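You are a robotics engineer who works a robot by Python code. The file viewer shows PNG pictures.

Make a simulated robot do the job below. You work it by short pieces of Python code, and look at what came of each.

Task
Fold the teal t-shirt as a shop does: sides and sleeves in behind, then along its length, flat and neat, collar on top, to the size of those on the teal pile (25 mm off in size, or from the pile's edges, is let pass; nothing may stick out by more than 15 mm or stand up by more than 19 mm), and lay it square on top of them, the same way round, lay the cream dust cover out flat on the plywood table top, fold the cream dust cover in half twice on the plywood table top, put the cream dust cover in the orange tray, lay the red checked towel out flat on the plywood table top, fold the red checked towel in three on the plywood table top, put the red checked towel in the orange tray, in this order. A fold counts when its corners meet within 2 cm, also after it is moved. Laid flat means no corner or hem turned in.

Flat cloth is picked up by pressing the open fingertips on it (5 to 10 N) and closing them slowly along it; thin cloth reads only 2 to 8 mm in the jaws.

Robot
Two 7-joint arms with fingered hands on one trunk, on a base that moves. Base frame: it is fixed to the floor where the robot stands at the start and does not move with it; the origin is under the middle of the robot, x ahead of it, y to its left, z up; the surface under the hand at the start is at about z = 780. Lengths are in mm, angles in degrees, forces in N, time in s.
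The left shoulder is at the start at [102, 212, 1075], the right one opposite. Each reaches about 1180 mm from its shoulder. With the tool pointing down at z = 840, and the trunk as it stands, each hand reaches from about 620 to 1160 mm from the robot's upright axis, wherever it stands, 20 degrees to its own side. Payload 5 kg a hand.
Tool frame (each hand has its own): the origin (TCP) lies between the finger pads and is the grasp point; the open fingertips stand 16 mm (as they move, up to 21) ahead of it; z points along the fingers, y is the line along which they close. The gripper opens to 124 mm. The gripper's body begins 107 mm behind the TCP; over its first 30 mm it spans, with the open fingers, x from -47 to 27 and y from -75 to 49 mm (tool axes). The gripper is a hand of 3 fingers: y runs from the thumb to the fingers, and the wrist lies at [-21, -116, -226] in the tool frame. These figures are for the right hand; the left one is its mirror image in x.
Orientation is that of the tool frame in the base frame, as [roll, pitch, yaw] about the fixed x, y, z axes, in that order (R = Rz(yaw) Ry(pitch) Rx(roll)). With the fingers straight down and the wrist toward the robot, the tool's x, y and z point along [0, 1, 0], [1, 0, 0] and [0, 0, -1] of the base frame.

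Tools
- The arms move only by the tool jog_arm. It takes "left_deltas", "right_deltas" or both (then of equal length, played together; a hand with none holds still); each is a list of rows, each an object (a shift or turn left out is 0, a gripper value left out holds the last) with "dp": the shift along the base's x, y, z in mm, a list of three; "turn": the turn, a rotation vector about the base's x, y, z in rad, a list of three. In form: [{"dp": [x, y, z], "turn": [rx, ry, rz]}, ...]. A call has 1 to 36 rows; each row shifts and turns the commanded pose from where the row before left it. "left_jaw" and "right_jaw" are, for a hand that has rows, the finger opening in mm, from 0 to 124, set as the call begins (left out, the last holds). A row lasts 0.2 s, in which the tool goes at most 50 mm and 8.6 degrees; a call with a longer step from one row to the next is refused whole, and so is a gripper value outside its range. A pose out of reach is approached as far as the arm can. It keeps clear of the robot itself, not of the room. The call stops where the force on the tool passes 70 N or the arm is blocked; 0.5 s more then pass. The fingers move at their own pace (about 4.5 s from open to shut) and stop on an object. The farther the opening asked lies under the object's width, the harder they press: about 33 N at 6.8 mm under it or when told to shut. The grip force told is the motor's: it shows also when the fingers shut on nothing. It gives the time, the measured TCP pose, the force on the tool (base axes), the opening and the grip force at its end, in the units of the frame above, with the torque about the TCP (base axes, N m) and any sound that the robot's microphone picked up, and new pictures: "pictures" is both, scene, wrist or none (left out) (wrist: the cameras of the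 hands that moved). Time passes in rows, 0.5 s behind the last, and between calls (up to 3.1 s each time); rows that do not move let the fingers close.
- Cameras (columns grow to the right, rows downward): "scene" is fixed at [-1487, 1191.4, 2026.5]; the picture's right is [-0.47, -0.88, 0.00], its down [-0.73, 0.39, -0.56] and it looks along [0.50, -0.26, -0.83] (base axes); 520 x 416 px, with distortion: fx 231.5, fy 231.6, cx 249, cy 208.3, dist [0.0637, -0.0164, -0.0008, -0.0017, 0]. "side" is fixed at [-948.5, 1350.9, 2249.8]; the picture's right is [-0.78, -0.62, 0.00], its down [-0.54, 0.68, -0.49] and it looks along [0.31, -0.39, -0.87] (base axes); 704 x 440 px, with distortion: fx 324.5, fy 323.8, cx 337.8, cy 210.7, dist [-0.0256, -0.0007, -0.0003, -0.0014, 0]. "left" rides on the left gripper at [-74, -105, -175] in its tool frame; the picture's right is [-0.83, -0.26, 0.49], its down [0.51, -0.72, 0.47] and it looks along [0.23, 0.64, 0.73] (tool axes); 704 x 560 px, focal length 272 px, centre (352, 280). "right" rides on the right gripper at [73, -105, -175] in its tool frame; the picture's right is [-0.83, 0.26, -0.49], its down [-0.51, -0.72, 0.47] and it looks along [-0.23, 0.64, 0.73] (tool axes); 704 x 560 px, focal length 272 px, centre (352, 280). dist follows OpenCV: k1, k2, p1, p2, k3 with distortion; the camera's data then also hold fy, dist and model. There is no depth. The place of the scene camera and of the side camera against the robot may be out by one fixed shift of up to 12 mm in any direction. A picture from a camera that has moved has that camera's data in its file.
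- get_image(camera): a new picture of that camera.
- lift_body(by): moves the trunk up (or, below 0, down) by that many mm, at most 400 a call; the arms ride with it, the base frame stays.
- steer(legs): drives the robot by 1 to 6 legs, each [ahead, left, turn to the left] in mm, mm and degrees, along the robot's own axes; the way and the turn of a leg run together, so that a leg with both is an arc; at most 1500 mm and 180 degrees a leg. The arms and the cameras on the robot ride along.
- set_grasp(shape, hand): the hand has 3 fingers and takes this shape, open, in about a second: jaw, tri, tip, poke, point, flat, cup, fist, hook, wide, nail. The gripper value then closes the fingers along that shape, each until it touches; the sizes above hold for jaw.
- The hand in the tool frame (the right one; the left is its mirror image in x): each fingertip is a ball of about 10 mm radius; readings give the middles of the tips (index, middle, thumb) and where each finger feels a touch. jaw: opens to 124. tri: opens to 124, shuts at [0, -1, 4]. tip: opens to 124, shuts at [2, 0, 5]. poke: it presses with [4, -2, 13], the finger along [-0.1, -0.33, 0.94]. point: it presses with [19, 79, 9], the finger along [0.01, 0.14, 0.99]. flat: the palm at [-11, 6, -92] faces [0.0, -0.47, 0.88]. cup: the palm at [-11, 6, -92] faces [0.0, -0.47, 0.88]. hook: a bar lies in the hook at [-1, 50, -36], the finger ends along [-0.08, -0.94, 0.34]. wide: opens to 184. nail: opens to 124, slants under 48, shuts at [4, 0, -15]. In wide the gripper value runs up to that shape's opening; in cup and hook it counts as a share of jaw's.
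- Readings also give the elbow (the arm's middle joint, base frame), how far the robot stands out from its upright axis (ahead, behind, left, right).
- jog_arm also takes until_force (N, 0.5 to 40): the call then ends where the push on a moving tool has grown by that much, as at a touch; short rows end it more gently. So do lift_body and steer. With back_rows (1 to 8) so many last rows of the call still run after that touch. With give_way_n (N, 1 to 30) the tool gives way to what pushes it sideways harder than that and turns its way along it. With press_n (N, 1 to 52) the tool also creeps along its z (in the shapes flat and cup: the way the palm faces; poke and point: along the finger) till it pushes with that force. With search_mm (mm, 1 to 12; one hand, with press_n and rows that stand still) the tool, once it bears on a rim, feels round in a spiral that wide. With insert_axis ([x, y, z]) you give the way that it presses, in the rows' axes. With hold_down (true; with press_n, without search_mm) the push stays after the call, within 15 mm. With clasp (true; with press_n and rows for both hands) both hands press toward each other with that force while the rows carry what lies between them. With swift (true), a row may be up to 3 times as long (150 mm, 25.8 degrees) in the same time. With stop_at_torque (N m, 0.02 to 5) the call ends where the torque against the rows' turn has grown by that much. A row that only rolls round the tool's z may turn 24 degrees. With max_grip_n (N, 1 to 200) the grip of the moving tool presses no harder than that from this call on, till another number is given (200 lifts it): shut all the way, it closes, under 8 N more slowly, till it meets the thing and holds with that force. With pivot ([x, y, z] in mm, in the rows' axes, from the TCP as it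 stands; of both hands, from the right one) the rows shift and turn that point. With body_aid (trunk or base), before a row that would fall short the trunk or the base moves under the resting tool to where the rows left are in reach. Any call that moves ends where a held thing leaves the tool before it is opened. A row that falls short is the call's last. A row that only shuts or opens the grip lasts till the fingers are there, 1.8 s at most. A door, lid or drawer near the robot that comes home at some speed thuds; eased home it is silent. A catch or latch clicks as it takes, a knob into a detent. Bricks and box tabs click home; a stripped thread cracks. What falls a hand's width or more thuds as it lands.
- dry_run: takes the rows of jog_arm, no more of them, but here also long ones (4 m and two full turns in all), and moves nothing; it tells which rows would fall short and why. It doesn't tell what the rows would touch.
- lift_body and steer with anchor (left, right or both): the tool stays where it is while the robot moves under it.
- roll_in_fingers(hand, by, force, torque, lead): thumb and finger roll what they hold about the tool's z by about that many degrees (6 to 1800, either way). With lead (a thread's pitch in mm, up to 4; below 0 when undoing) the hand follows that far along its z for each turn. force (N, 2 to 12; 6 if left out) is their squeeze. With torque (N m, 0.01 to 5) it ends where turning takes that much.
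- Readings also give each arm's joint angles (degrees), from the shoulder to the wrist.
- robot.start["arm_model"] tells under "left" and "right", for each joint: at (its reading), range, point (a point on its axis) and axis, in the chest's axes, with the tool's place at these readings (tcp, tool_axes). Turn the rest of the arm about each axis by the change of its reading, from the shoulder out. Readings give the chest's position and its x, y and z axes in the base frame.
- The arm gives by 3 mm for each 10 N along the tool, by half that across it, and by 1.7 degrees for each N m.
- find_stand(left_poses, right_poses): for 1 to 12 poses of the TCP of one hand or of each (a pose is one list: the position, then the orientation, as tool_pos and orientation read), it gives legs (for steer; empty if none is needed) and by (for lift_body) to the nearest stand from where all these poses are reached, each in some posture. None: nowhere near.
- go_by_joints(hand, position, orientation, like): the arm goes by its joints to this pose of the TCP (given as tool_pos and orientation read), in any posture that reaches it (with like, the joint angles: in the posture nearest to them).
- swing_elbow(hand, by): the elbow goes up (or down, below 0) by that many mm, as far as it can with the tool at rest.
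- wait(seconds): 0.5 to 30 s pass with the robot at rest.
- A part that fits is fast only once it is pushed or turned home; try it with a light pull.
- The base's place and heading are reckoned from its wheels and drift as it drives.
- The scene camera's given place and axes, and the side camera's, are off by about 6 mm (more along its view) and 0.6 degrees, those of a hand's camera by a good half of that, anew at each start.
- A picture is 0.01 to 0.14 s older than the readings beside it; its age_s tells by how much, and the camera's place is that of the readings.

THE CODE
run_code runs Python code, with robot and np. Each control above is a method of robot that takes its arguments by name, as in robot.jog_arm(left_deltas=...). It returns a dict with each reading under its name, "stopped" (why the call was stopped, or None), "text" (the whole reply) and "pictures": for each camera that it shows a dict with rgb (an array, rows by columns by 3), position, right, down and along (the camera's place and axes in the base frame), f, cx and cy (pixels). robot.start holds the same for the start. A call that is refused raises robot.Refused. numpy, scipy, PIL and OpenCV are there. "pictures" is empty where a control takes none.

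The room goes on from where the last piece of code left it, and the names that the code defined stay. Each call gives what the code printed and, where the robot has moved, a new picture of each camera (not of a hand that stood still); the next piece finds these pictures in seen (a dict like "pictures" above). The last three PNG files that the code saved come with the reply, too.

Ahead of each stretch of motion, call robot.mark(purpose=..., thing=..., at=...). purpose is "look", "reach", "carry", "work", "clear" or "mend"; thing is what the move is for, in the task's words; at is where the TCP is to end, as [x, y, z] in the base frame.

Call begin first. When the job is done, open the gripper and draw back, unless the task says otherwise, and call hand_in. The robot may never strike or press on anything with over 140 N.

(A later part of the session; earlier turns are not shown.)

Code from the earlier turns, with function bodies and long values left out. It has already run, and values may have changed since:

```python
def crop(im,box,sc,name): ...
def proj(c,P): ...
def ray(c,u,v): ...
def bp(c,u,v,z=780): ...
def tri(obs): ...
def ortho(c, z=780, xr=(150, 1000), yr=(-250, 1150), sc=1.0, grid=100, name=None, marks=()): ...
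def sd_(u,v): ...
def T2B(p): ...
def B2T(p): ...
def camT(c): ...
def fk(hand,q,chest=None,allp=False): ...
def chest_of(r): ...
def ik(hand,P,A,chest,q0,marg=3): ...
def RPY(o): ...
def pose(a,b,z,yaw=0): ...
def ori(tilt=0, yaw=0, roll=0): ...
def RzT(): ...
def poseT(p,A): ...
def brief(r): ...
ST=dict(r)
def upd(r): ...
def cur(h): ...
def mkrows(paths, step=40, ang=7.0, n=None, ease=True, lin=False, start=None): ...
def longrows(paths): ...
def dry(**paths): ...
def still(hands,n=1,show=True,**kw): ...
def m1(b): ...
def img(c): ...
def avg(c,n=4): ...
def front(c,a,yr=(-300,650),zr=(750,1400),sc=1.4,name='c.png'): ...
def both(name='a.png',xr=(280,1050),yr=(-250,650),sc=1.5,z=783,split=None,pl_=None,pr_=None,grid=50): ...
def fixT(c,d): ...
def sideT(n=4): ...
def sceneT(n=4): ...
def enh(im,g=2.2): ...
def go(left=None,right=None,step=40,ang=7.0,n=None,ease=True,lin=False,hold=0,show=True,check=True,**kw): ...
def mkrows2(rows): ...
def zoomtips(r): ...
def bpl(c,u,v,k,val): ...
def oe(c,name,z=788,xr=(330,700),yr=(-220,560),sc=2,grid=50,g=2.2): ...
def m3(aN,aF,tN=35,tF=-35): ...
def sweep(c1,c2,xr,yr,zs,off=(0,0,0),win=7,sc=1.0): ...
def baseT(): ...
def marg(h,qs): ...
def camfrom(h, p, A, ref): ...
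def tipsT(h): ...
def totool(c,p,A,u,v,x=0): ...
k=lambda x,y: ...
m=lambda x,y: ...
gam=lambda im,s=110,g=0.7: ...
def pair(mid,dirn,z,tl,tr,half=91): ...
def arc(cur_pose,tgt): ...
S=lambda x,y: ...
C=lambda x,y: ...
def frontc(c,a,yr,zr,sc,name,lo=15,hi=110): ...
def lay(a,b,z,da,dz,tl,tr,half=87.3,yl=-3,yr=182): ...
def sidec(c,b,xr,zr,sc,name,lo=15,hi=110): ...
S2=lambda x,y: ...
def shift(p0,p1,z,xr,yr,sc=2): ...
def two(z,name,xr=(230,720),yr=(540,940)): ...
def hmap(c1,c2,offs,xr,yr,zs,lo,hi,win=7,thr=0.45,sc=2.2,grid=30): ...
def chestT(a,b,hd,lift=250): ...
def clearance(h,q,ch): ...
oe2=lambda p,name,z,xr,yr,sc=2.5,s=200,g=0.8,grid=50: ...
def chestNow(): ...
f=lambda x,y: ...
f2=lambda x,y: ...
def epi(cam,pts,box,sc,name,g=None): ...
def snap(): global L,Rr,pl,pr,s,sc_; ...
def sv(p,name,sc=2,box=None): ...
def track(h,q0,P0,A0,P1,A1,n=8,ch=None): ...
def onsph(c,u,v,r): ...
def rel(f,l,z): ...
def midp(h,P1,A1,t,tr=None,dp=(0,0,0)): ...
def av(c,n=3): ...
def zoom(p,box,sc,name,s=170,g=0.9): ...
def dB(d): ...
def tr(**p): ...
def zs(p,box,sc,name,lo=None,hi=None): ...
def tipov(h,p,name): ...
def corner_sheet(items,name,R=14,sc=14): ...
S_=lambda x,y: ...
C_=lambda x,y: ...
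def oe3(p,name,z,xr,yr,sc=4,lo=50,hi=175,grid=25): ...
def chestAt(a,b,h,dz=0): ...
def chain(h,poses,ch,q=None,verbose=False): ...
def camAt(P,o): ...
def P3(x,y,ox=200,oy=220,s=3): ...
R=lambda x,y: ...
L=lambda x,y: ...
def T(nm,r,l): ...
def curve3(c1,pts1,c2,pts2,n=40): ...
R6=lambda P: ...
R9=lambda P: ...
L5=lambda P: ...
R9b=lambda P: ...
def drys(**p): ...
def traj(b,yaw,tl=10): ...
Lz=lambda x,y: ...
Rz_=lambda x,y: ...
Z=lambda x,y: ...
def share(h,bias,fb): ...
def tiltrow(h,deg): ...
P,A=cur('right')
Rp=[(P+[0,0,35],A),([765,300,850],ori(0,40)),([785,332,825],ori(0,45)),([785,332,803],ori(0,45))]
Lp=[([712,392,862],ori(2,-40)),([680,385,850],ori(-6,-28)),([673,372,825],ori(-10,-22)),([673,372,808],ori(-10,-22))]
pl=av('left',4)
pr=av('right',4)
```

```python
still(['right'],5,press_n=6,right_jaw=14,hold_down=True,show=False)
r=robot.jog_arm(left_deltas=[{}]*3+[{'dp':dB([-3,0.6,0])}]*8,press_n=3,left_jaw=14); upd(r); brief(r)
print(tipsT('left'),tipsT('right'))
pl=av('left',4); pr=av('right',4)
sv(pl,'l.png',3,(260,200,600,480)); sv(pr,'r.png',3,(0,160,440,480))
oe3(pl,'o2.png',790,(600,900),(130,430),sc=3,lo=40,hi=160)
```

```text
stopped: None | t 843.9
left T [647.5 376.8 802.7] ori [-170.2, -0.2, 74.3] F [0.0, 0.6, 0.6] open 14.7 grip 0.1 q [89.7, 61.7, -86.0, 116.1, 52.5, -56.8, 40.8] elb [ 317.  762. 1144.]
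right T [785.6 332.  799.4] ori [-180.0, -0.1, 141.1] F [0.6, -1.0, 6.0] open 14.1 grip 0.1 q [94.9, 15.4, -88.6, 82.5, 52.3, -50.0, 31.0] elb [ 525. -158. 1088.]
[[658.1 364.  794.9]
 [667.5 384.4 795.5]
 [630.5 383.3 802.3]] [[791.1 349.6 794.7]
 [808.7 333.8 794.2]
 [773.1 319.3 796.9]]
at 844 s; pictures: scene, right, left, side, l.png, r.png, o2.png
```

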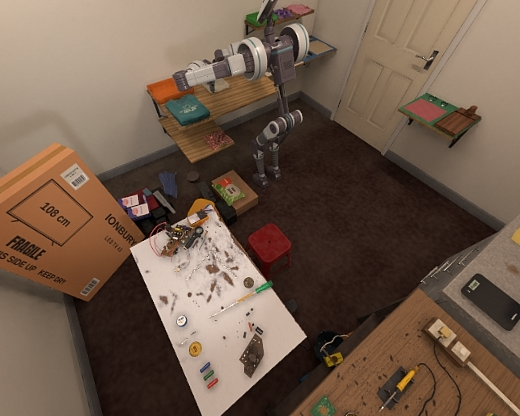

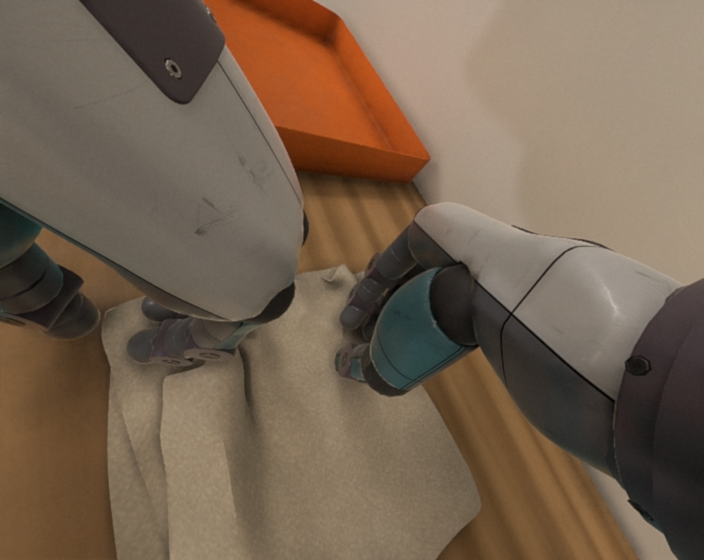

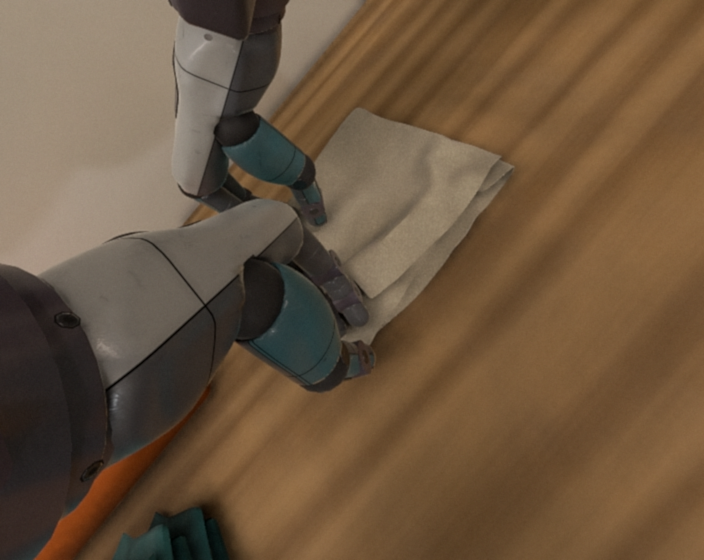

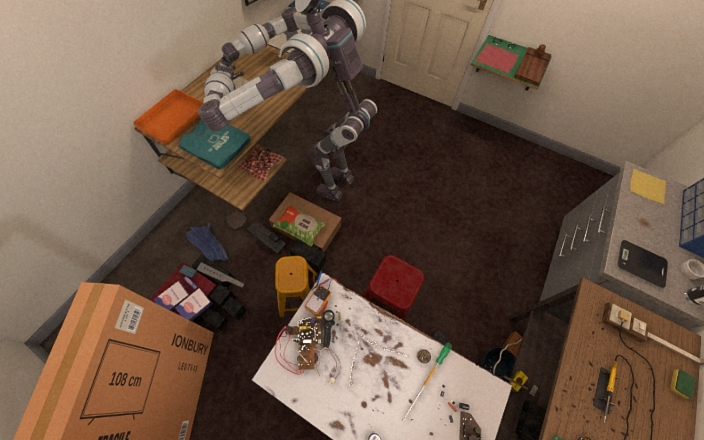

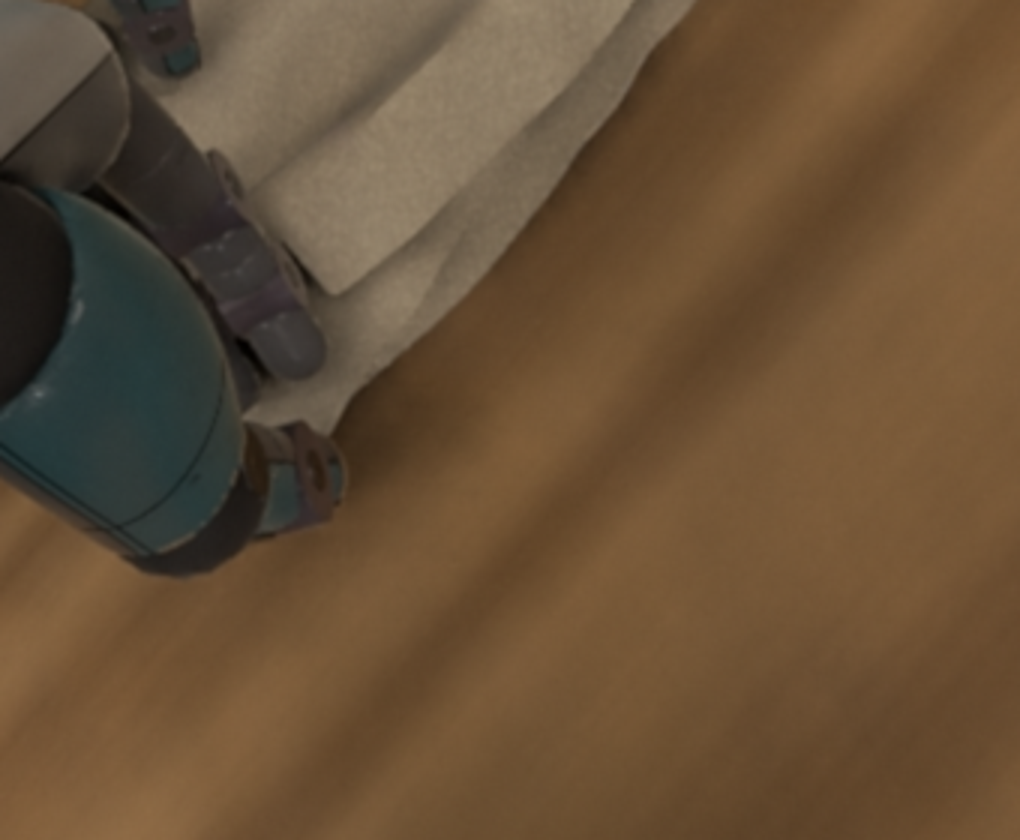

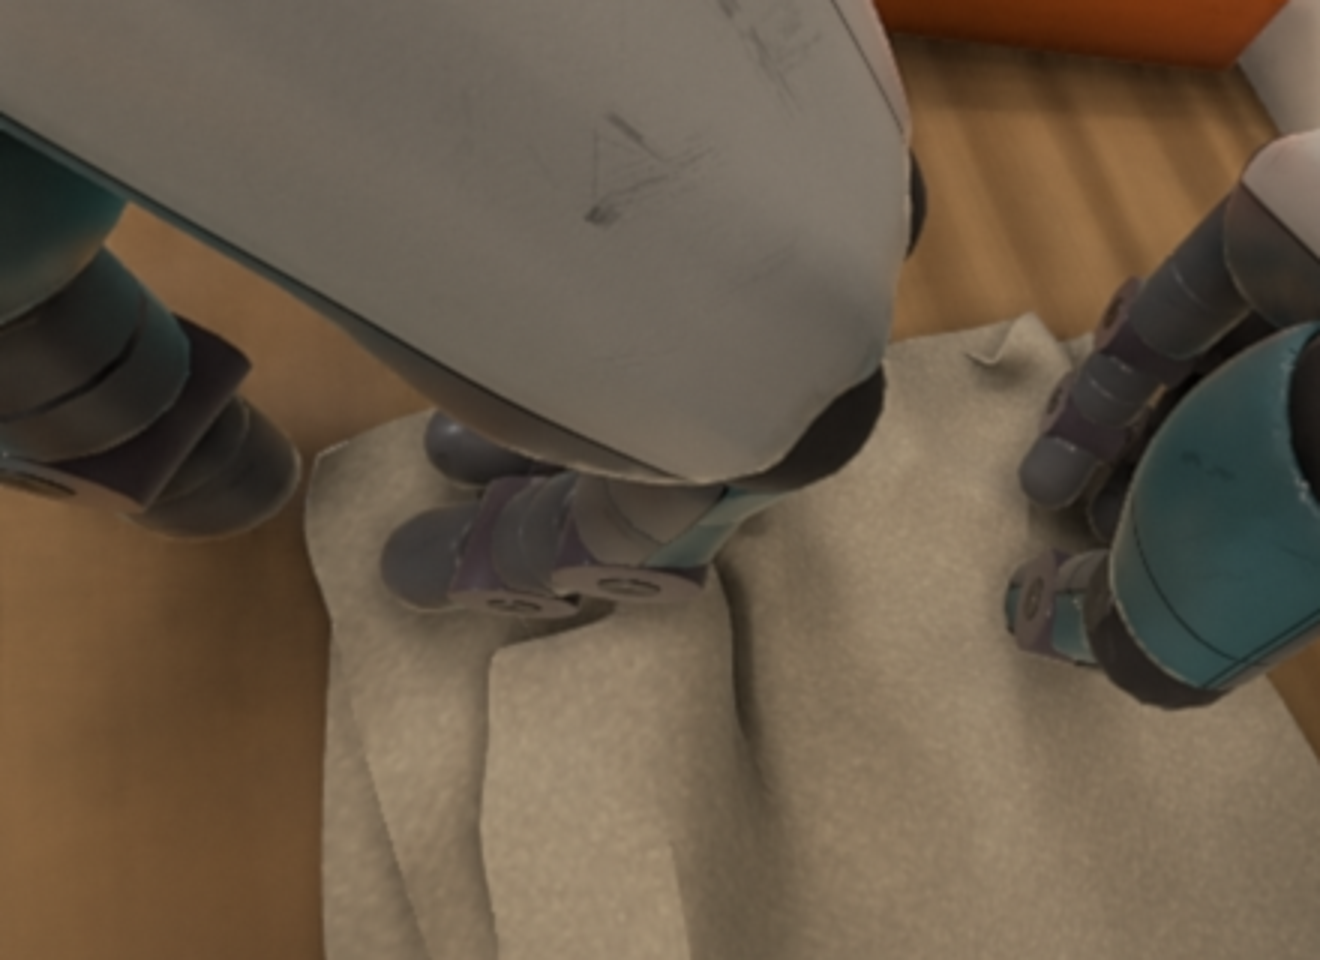

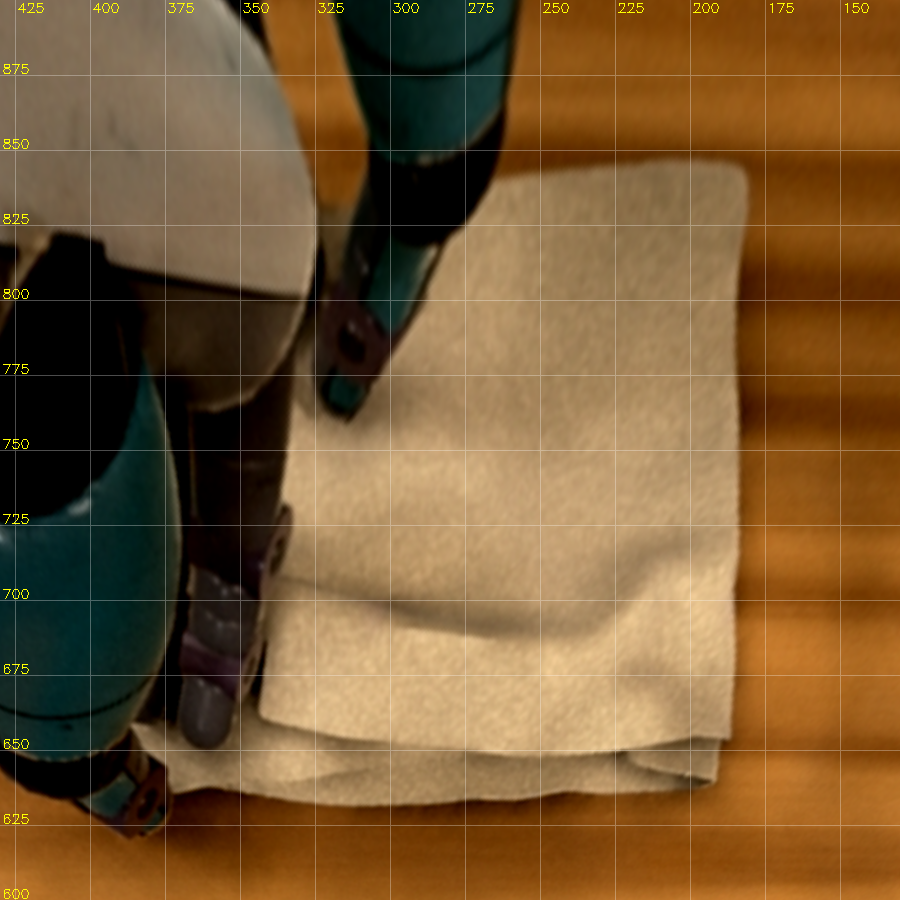

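```python
go(left=[([650,376,822],ori(-8,-18)),([662,370,818],ori(-6,-10))],step=10,left_jaw=14)
pl=av('left',4); pr=av('right',4)
print(tipsT('left'))
sv(pl,'l.png',3,(260,200,600,480)); sv(pr,'r.png',3,(0,160,440,480))
oe3(pl,'o2.png',788,(600,760),(290,430),sc=6,lo=40,hi=160)
```

```text
stopped: None | t 845.6
left T [662.5 369.8 818.1] ori [-173.7, 0.2, 86.4] F [0.3, 0.7, 0.7] open 14.7 grip 0.1 q [87.9, 60.8, -83.1, 118.1, 44.3, -61.7, 56.5] elb [ 319.  758. 1136.]
right T [785.6 332.  799.4] ori [-180.0, 0.0, 141.1] F [0.1, -1.0, 6.3] open 14.1 grip 0.1 q [94.9, 15.4, -88.7, 82.6, 52.3, -50.1, 31.0] elb [ 525. -158. 1088.]
[[676.  359.4 811.2]
 [680.9 381.3 811.7]
 [644.6 372.5 816.6]]
at 846 s; pictures: scene, left, side, l.png, r.png, o2.png
```

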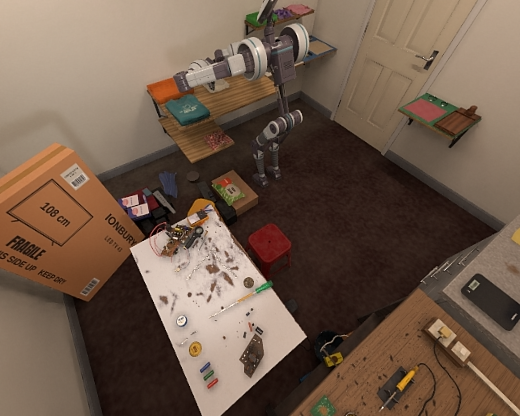

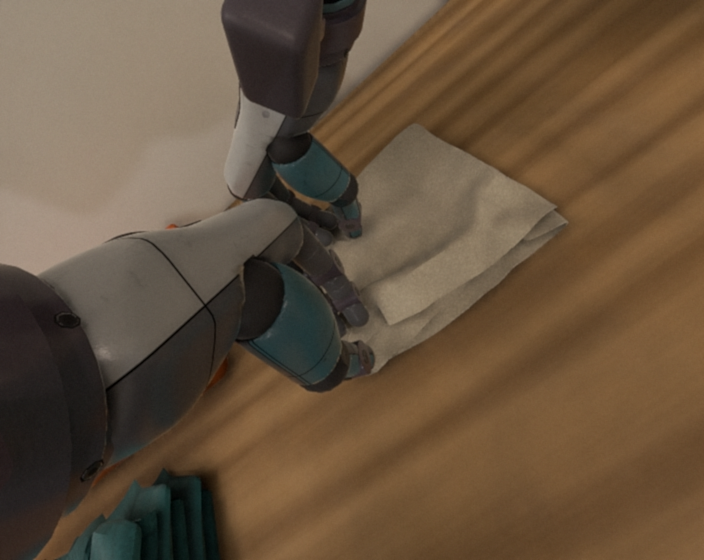

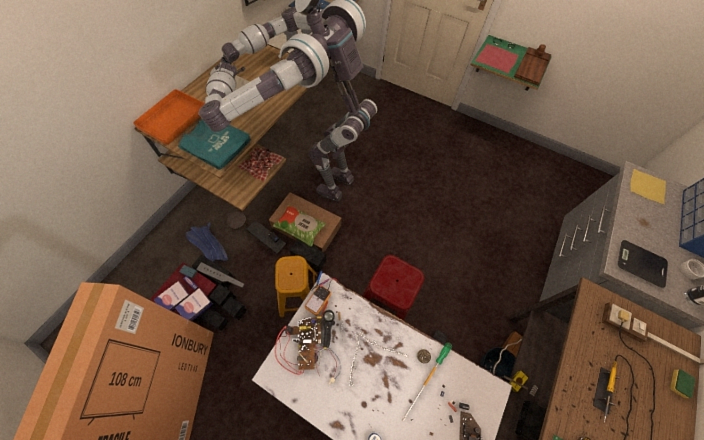

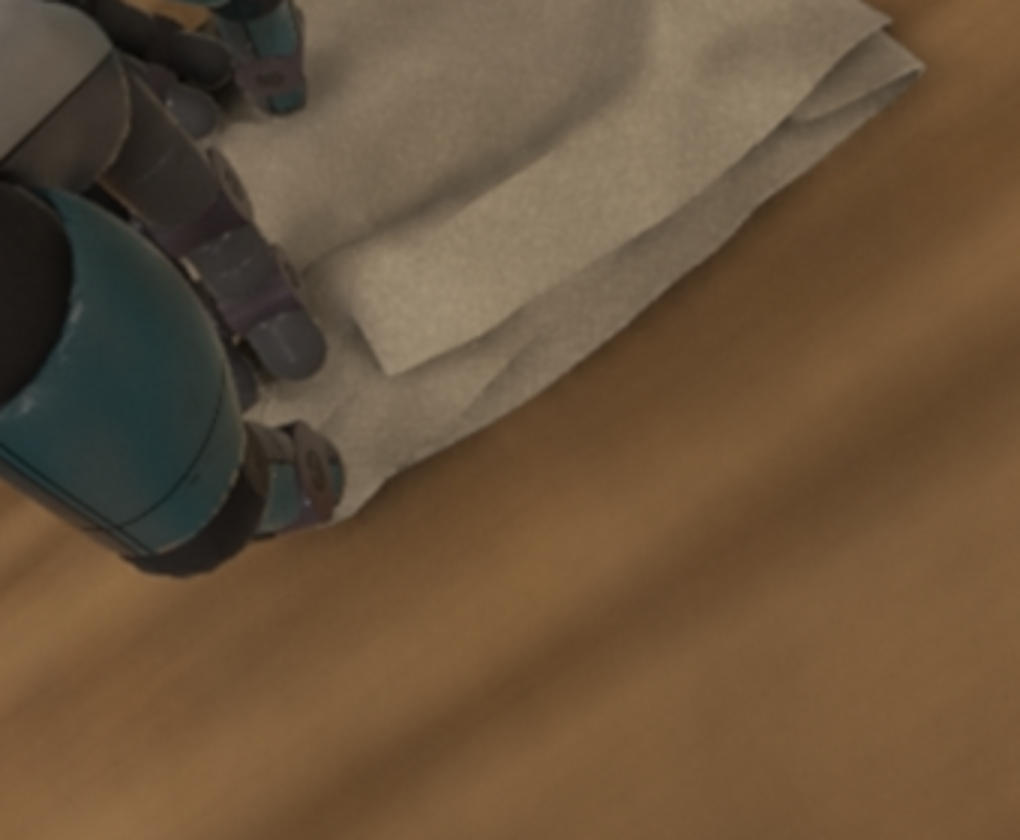

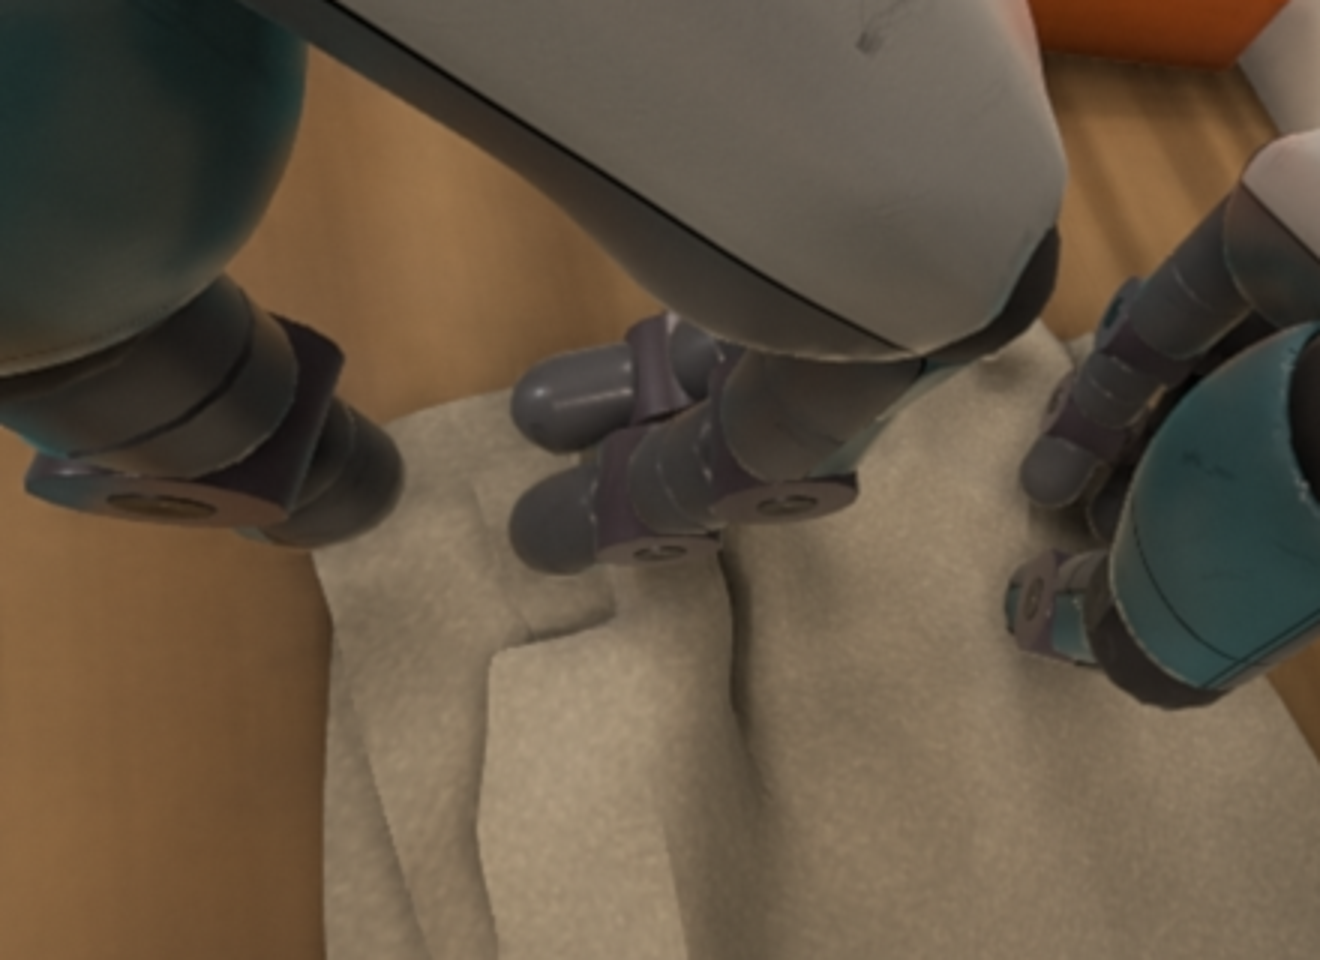

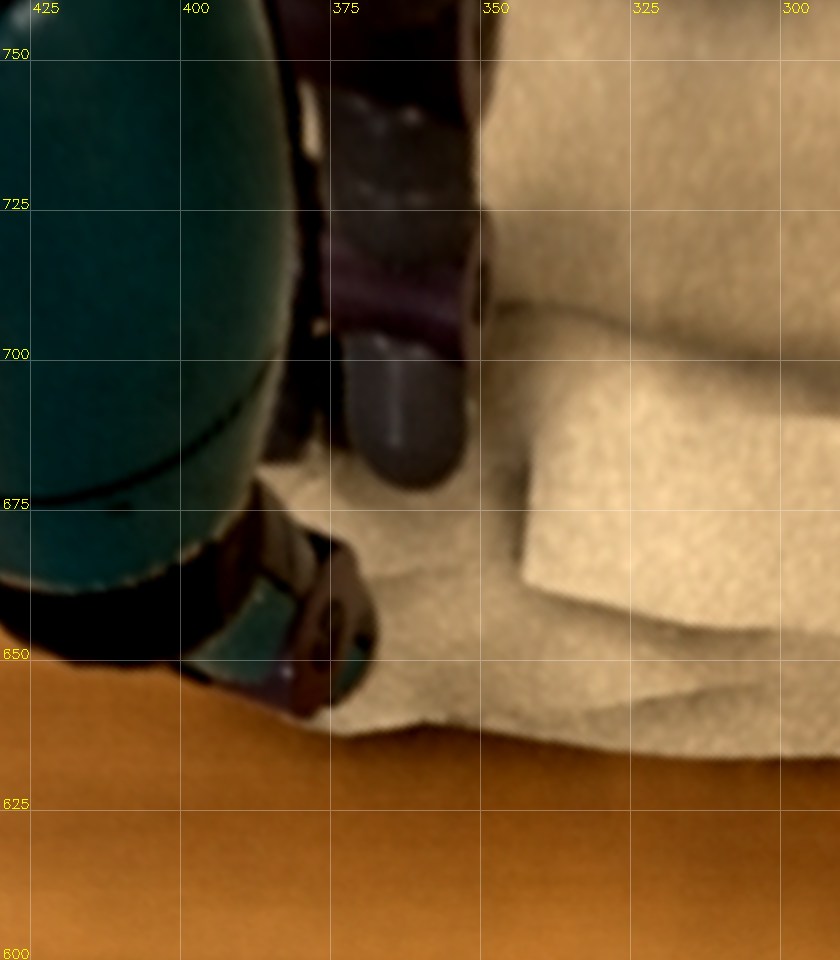

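```python
go(left=[([658.5,367,801.5],ori(-6,-10))],step=8,left_jaw=14,show=False)
still(['left'],5,press_n=4,left_jaw=14)
r=robot.jog_arm(left_deltas=[{'dp':dB([-2.2,1.1,0])}]*7,press_n=4,left_jaw=14); upd(r); brief(r)
P,A=cur('left')
go(left=[(P+[0,0,22],A),([668,420,868],ori(6,-50))],step=14,left_jaw=14)
pl=av('left',6); pr=av('right',6)
sv(pl,'l.png',3,(280,160,620,440)); sv(pr,'r.png',3,(0,200,440,520))
oe3(pr,'o2.png',788,(600,860),(290,430),sc=5,lo=40,hi=160)
```

```text
stopped: None | t 847.9
left T [658.3 367.4 799.4] ori [-174.1, -0.3, 86.4] F [0.5, 1.1, 2.8] open 14.7 grip 0.0 q [86.1, 60.2, -83.5, 117.9, 41.4, -61.2, 57.7] elb [ 318.  755. 1126.]
right T [785.5 332.  799.3] ori [-180.0, -0.1, 141.1] F [0.6, -0.6, 5.9] open 13.8 grip 0.0 q [94.9, 15.4, -88.6, 82.5, 52.4, -50.0, 30.9] elb [ 525. -158. 1088.]
stopped: None | t 849.8
left T [642.9 375.7 799.7] ori [-174.1, -0.3, 86.4] F [1.4, 0.3, 2.2] open 14.4 grip 0.0 q [85.3, 62.2, -83.3, 119.9, 40.8, -60.9, 58.1] elb [ 305.  764. 1130.]
right T [785.5 332.1 799.2] ori [-180.0, -0.1, 141.1] F [0.6, -0.5, 5.7] open 14.1 grip 0.2 q [94.9, 15.4, -88.6, 82.5, 52.4, -50.0, 30.9] elb [ 525. -158. 1088.]
stopped: None | t 852.5
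left T [668.1 419.7 867.1] ori [174.0, 0.1, 46.3] F [0.4, 0.7, 0.3] open 14.4 grip 0.1 q [92.2, 71.6, -84.5, 112.5, 86.4, -35.0, -14.1] elb [ 253.  800. 1184.]
right T [785.1 332.6 799.1] ori [-180.0, -0.1, 141.1] F [-0.7, 0.3, 5.3] open 14.1 grip 0.1 q [94.9, 15.4, -88.6, 82.6, 52.4, -50.0, 30.9] elb [ 525. -158. 1088.]
at 852 s; pictures: scene, left, side, l.png, r.png, o2.png
```

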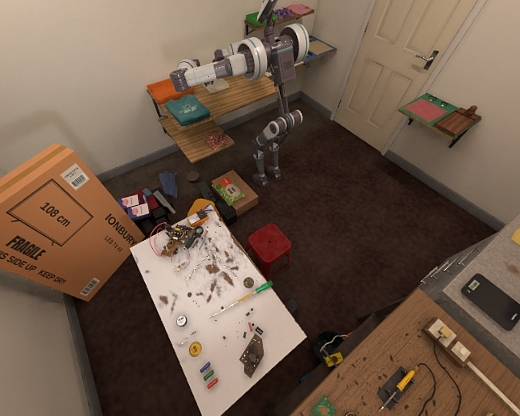

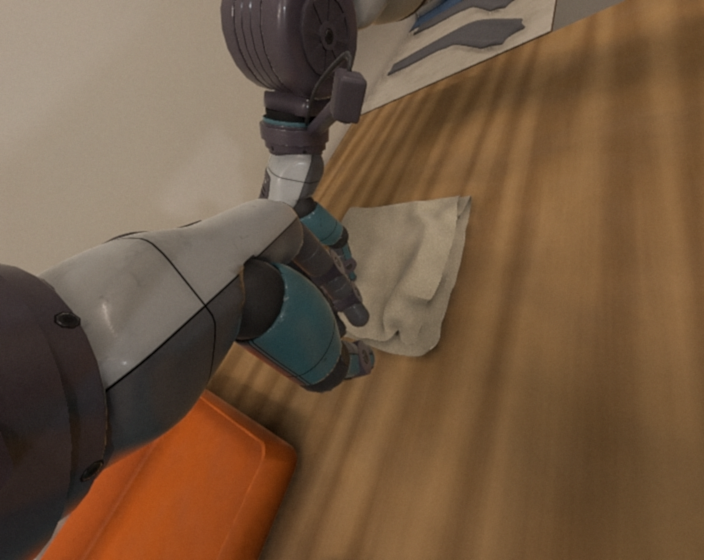

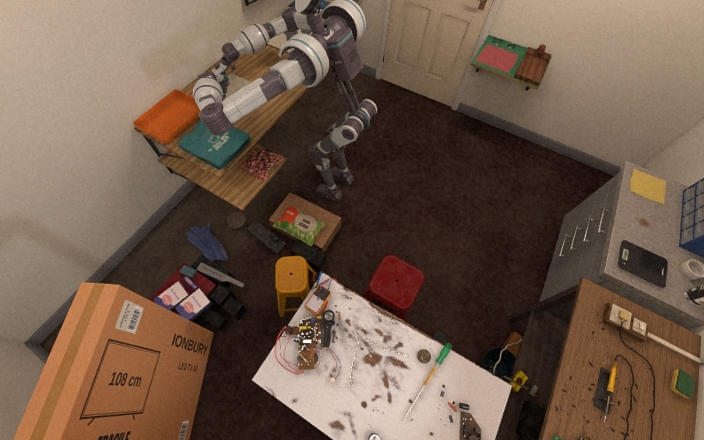

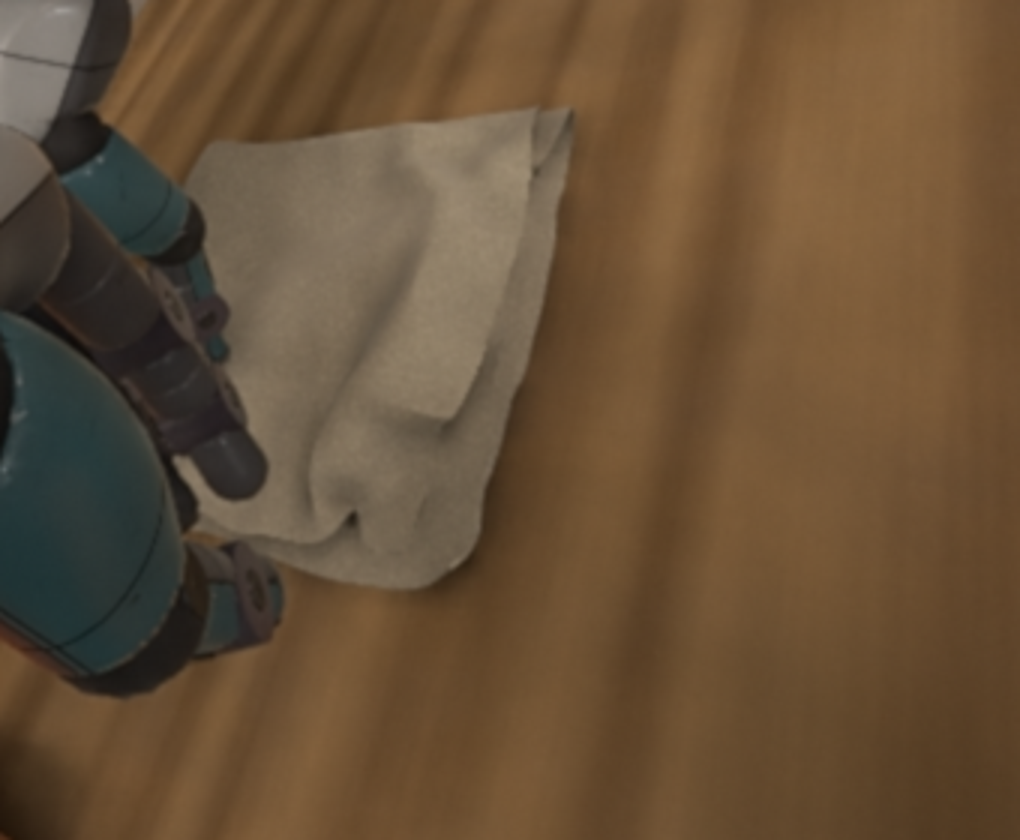

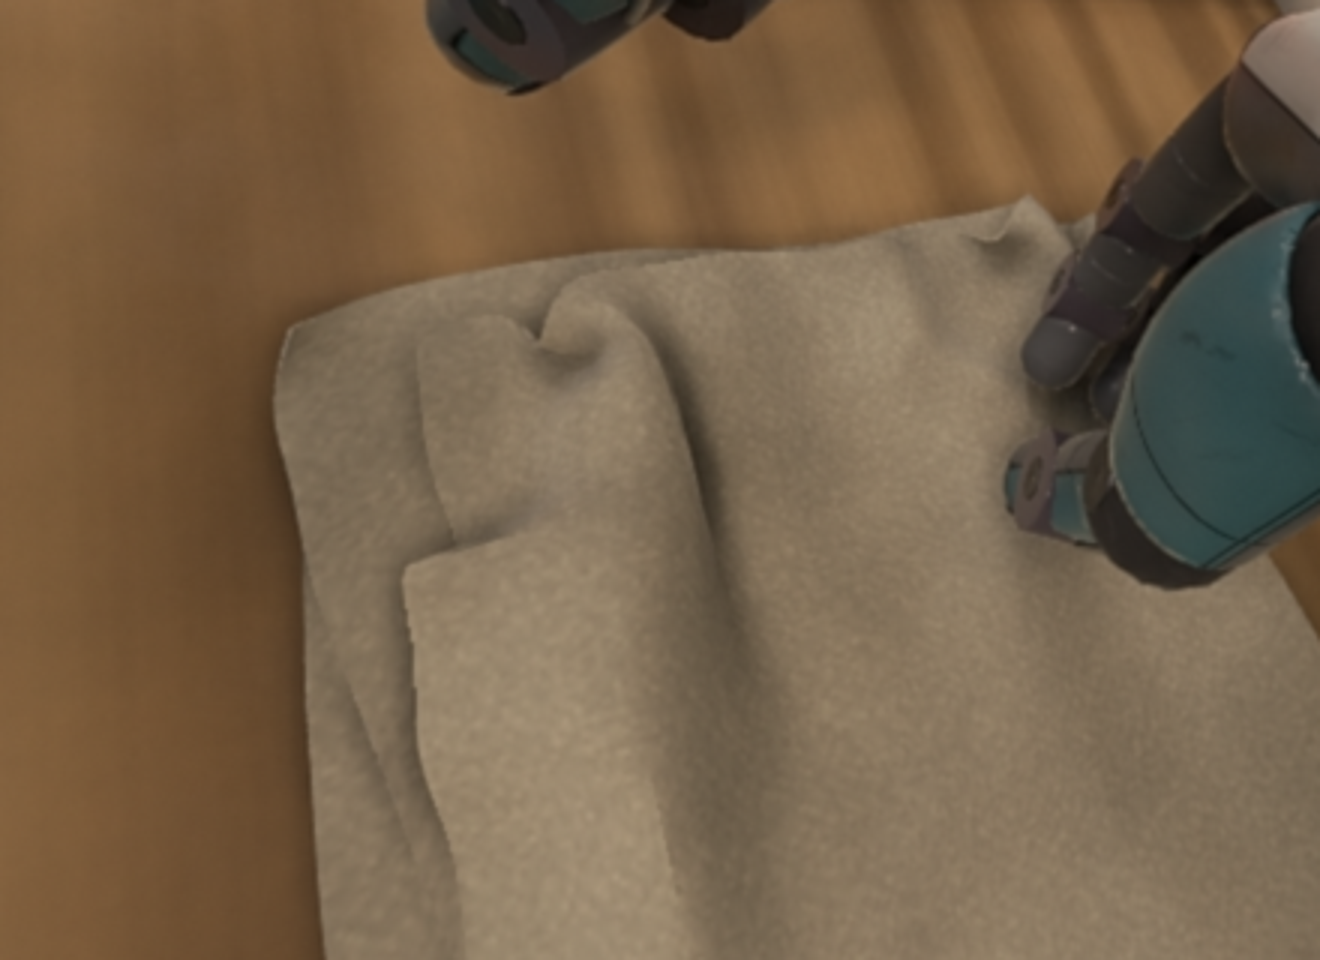

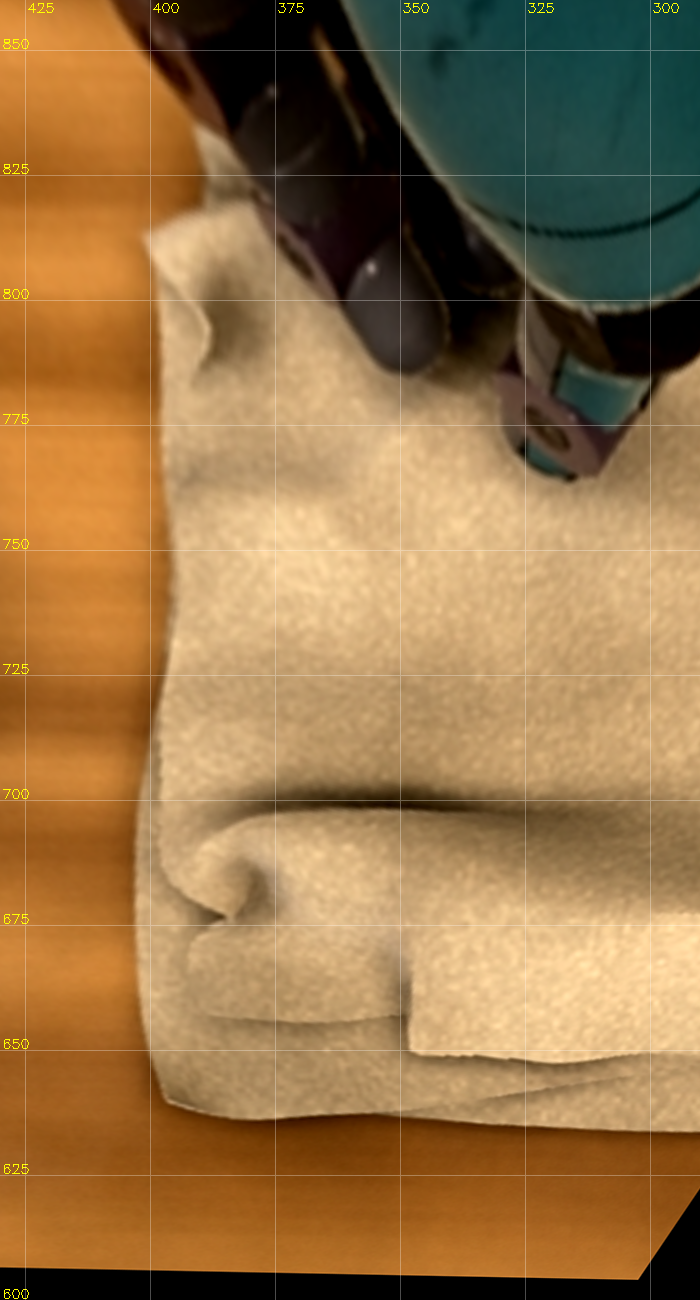

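```python
go(left=[([655,400,835],ori(-4,-18)),([650,390,812],ori(-6,-5)),([650,390,801.5],ori(-6,-5))],step=12,left_jaw=14,show=False)
still(['left'],6,press_n=5,left_jaw=14)
print(tipsT('left'))
r=robot.jog_arm(left_deltas=[{'dp':dB([-2.2,0,0])}]*8,press_n=5,left_jaw=14); upd(r); brief(r)
pr=av('right',3); sv(pr,'r0.png',3,(0,200,440,520))
P,A=cur('left')
go(left=[(P+[0,0,22],A),([660,380,868],ori(4,-50))],step=14,left_jaw=50)
pl=av('left',6); pr=av('right',6)
sv(pl,'l.png',3,(280,160,620,440))
oe3(pr,'o2.png',788,(600,860),(290,430),sc=5,lo=40,hi=160)
```

```text
stopped: None | t 856.6
left T [650.8 390.2 798.9] ori [-174.3, 0.1, 91.0] F [-0.1, 1.0, 5.7] open 14.4 grip 0.1 q [85.5, 62.7, -83.4, 119.1, 40.0, -61.6, 62.0] elb [ 302.  767. 1132.]
right T [785.4 332.  799.3] ori [-180.0, -0.1, 141.1] F [1.2, -0.7, 5.7] open 13.8 grip 0.0 q [94.9, 15.4, -88.6, 82.5, 52.4, -50.0, 30.9] elb [ 525. -158. 1088.]
[[665.4 380.4 792.3]
 [667.4 403.4 792.1]
 [632.7 391.5 797.2]]
stopped: None | t 858.7
left T [632.7 389.9 798.7] ori [-174.3, 0.1, 91.0] F [1.7, 1.0, 4.0] open 14.4 grip 0.2 q [84.4, 64.0, -83.2, 121.5, 38.8, -62.1, 63.2] elb [ 291.  772. 1133.]
right T [785.5 332.  799.8] ori [179.9, -0.2, 141.1] F [1.0, 0.1, 6.3] open 13.2 grip 0.1 q [94.9, 15.5, -88.5, 82.6, 52.4, -50.0, 30.9] elb [ 525. -159. 1087.]
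stopped: None | t 861.4
left T [660.  380.5 866.1] ori [176.3, 0.0, 46.8] F [0.3, 0.6, 0.4] open 49.8 grip 0.1 q [92.8, 68.6, -84.7, 115.4, 77.2, -38.4, -2.8] elb [ 276.  790. 1176.]
right T [785.4 332.1 799.3] ori [-180.0, -0.1, 141.1] F [0.6, 0.3, 5.4] open 15.0 grip 0.1 q [94.9, 15.5, -88.5, 82.7, 52.4, -50.1, 30.9] elb [ 525. -159. 1087.]
at 861 s; pictures: scene, left, side, r0.png, l.png, o2.png
```

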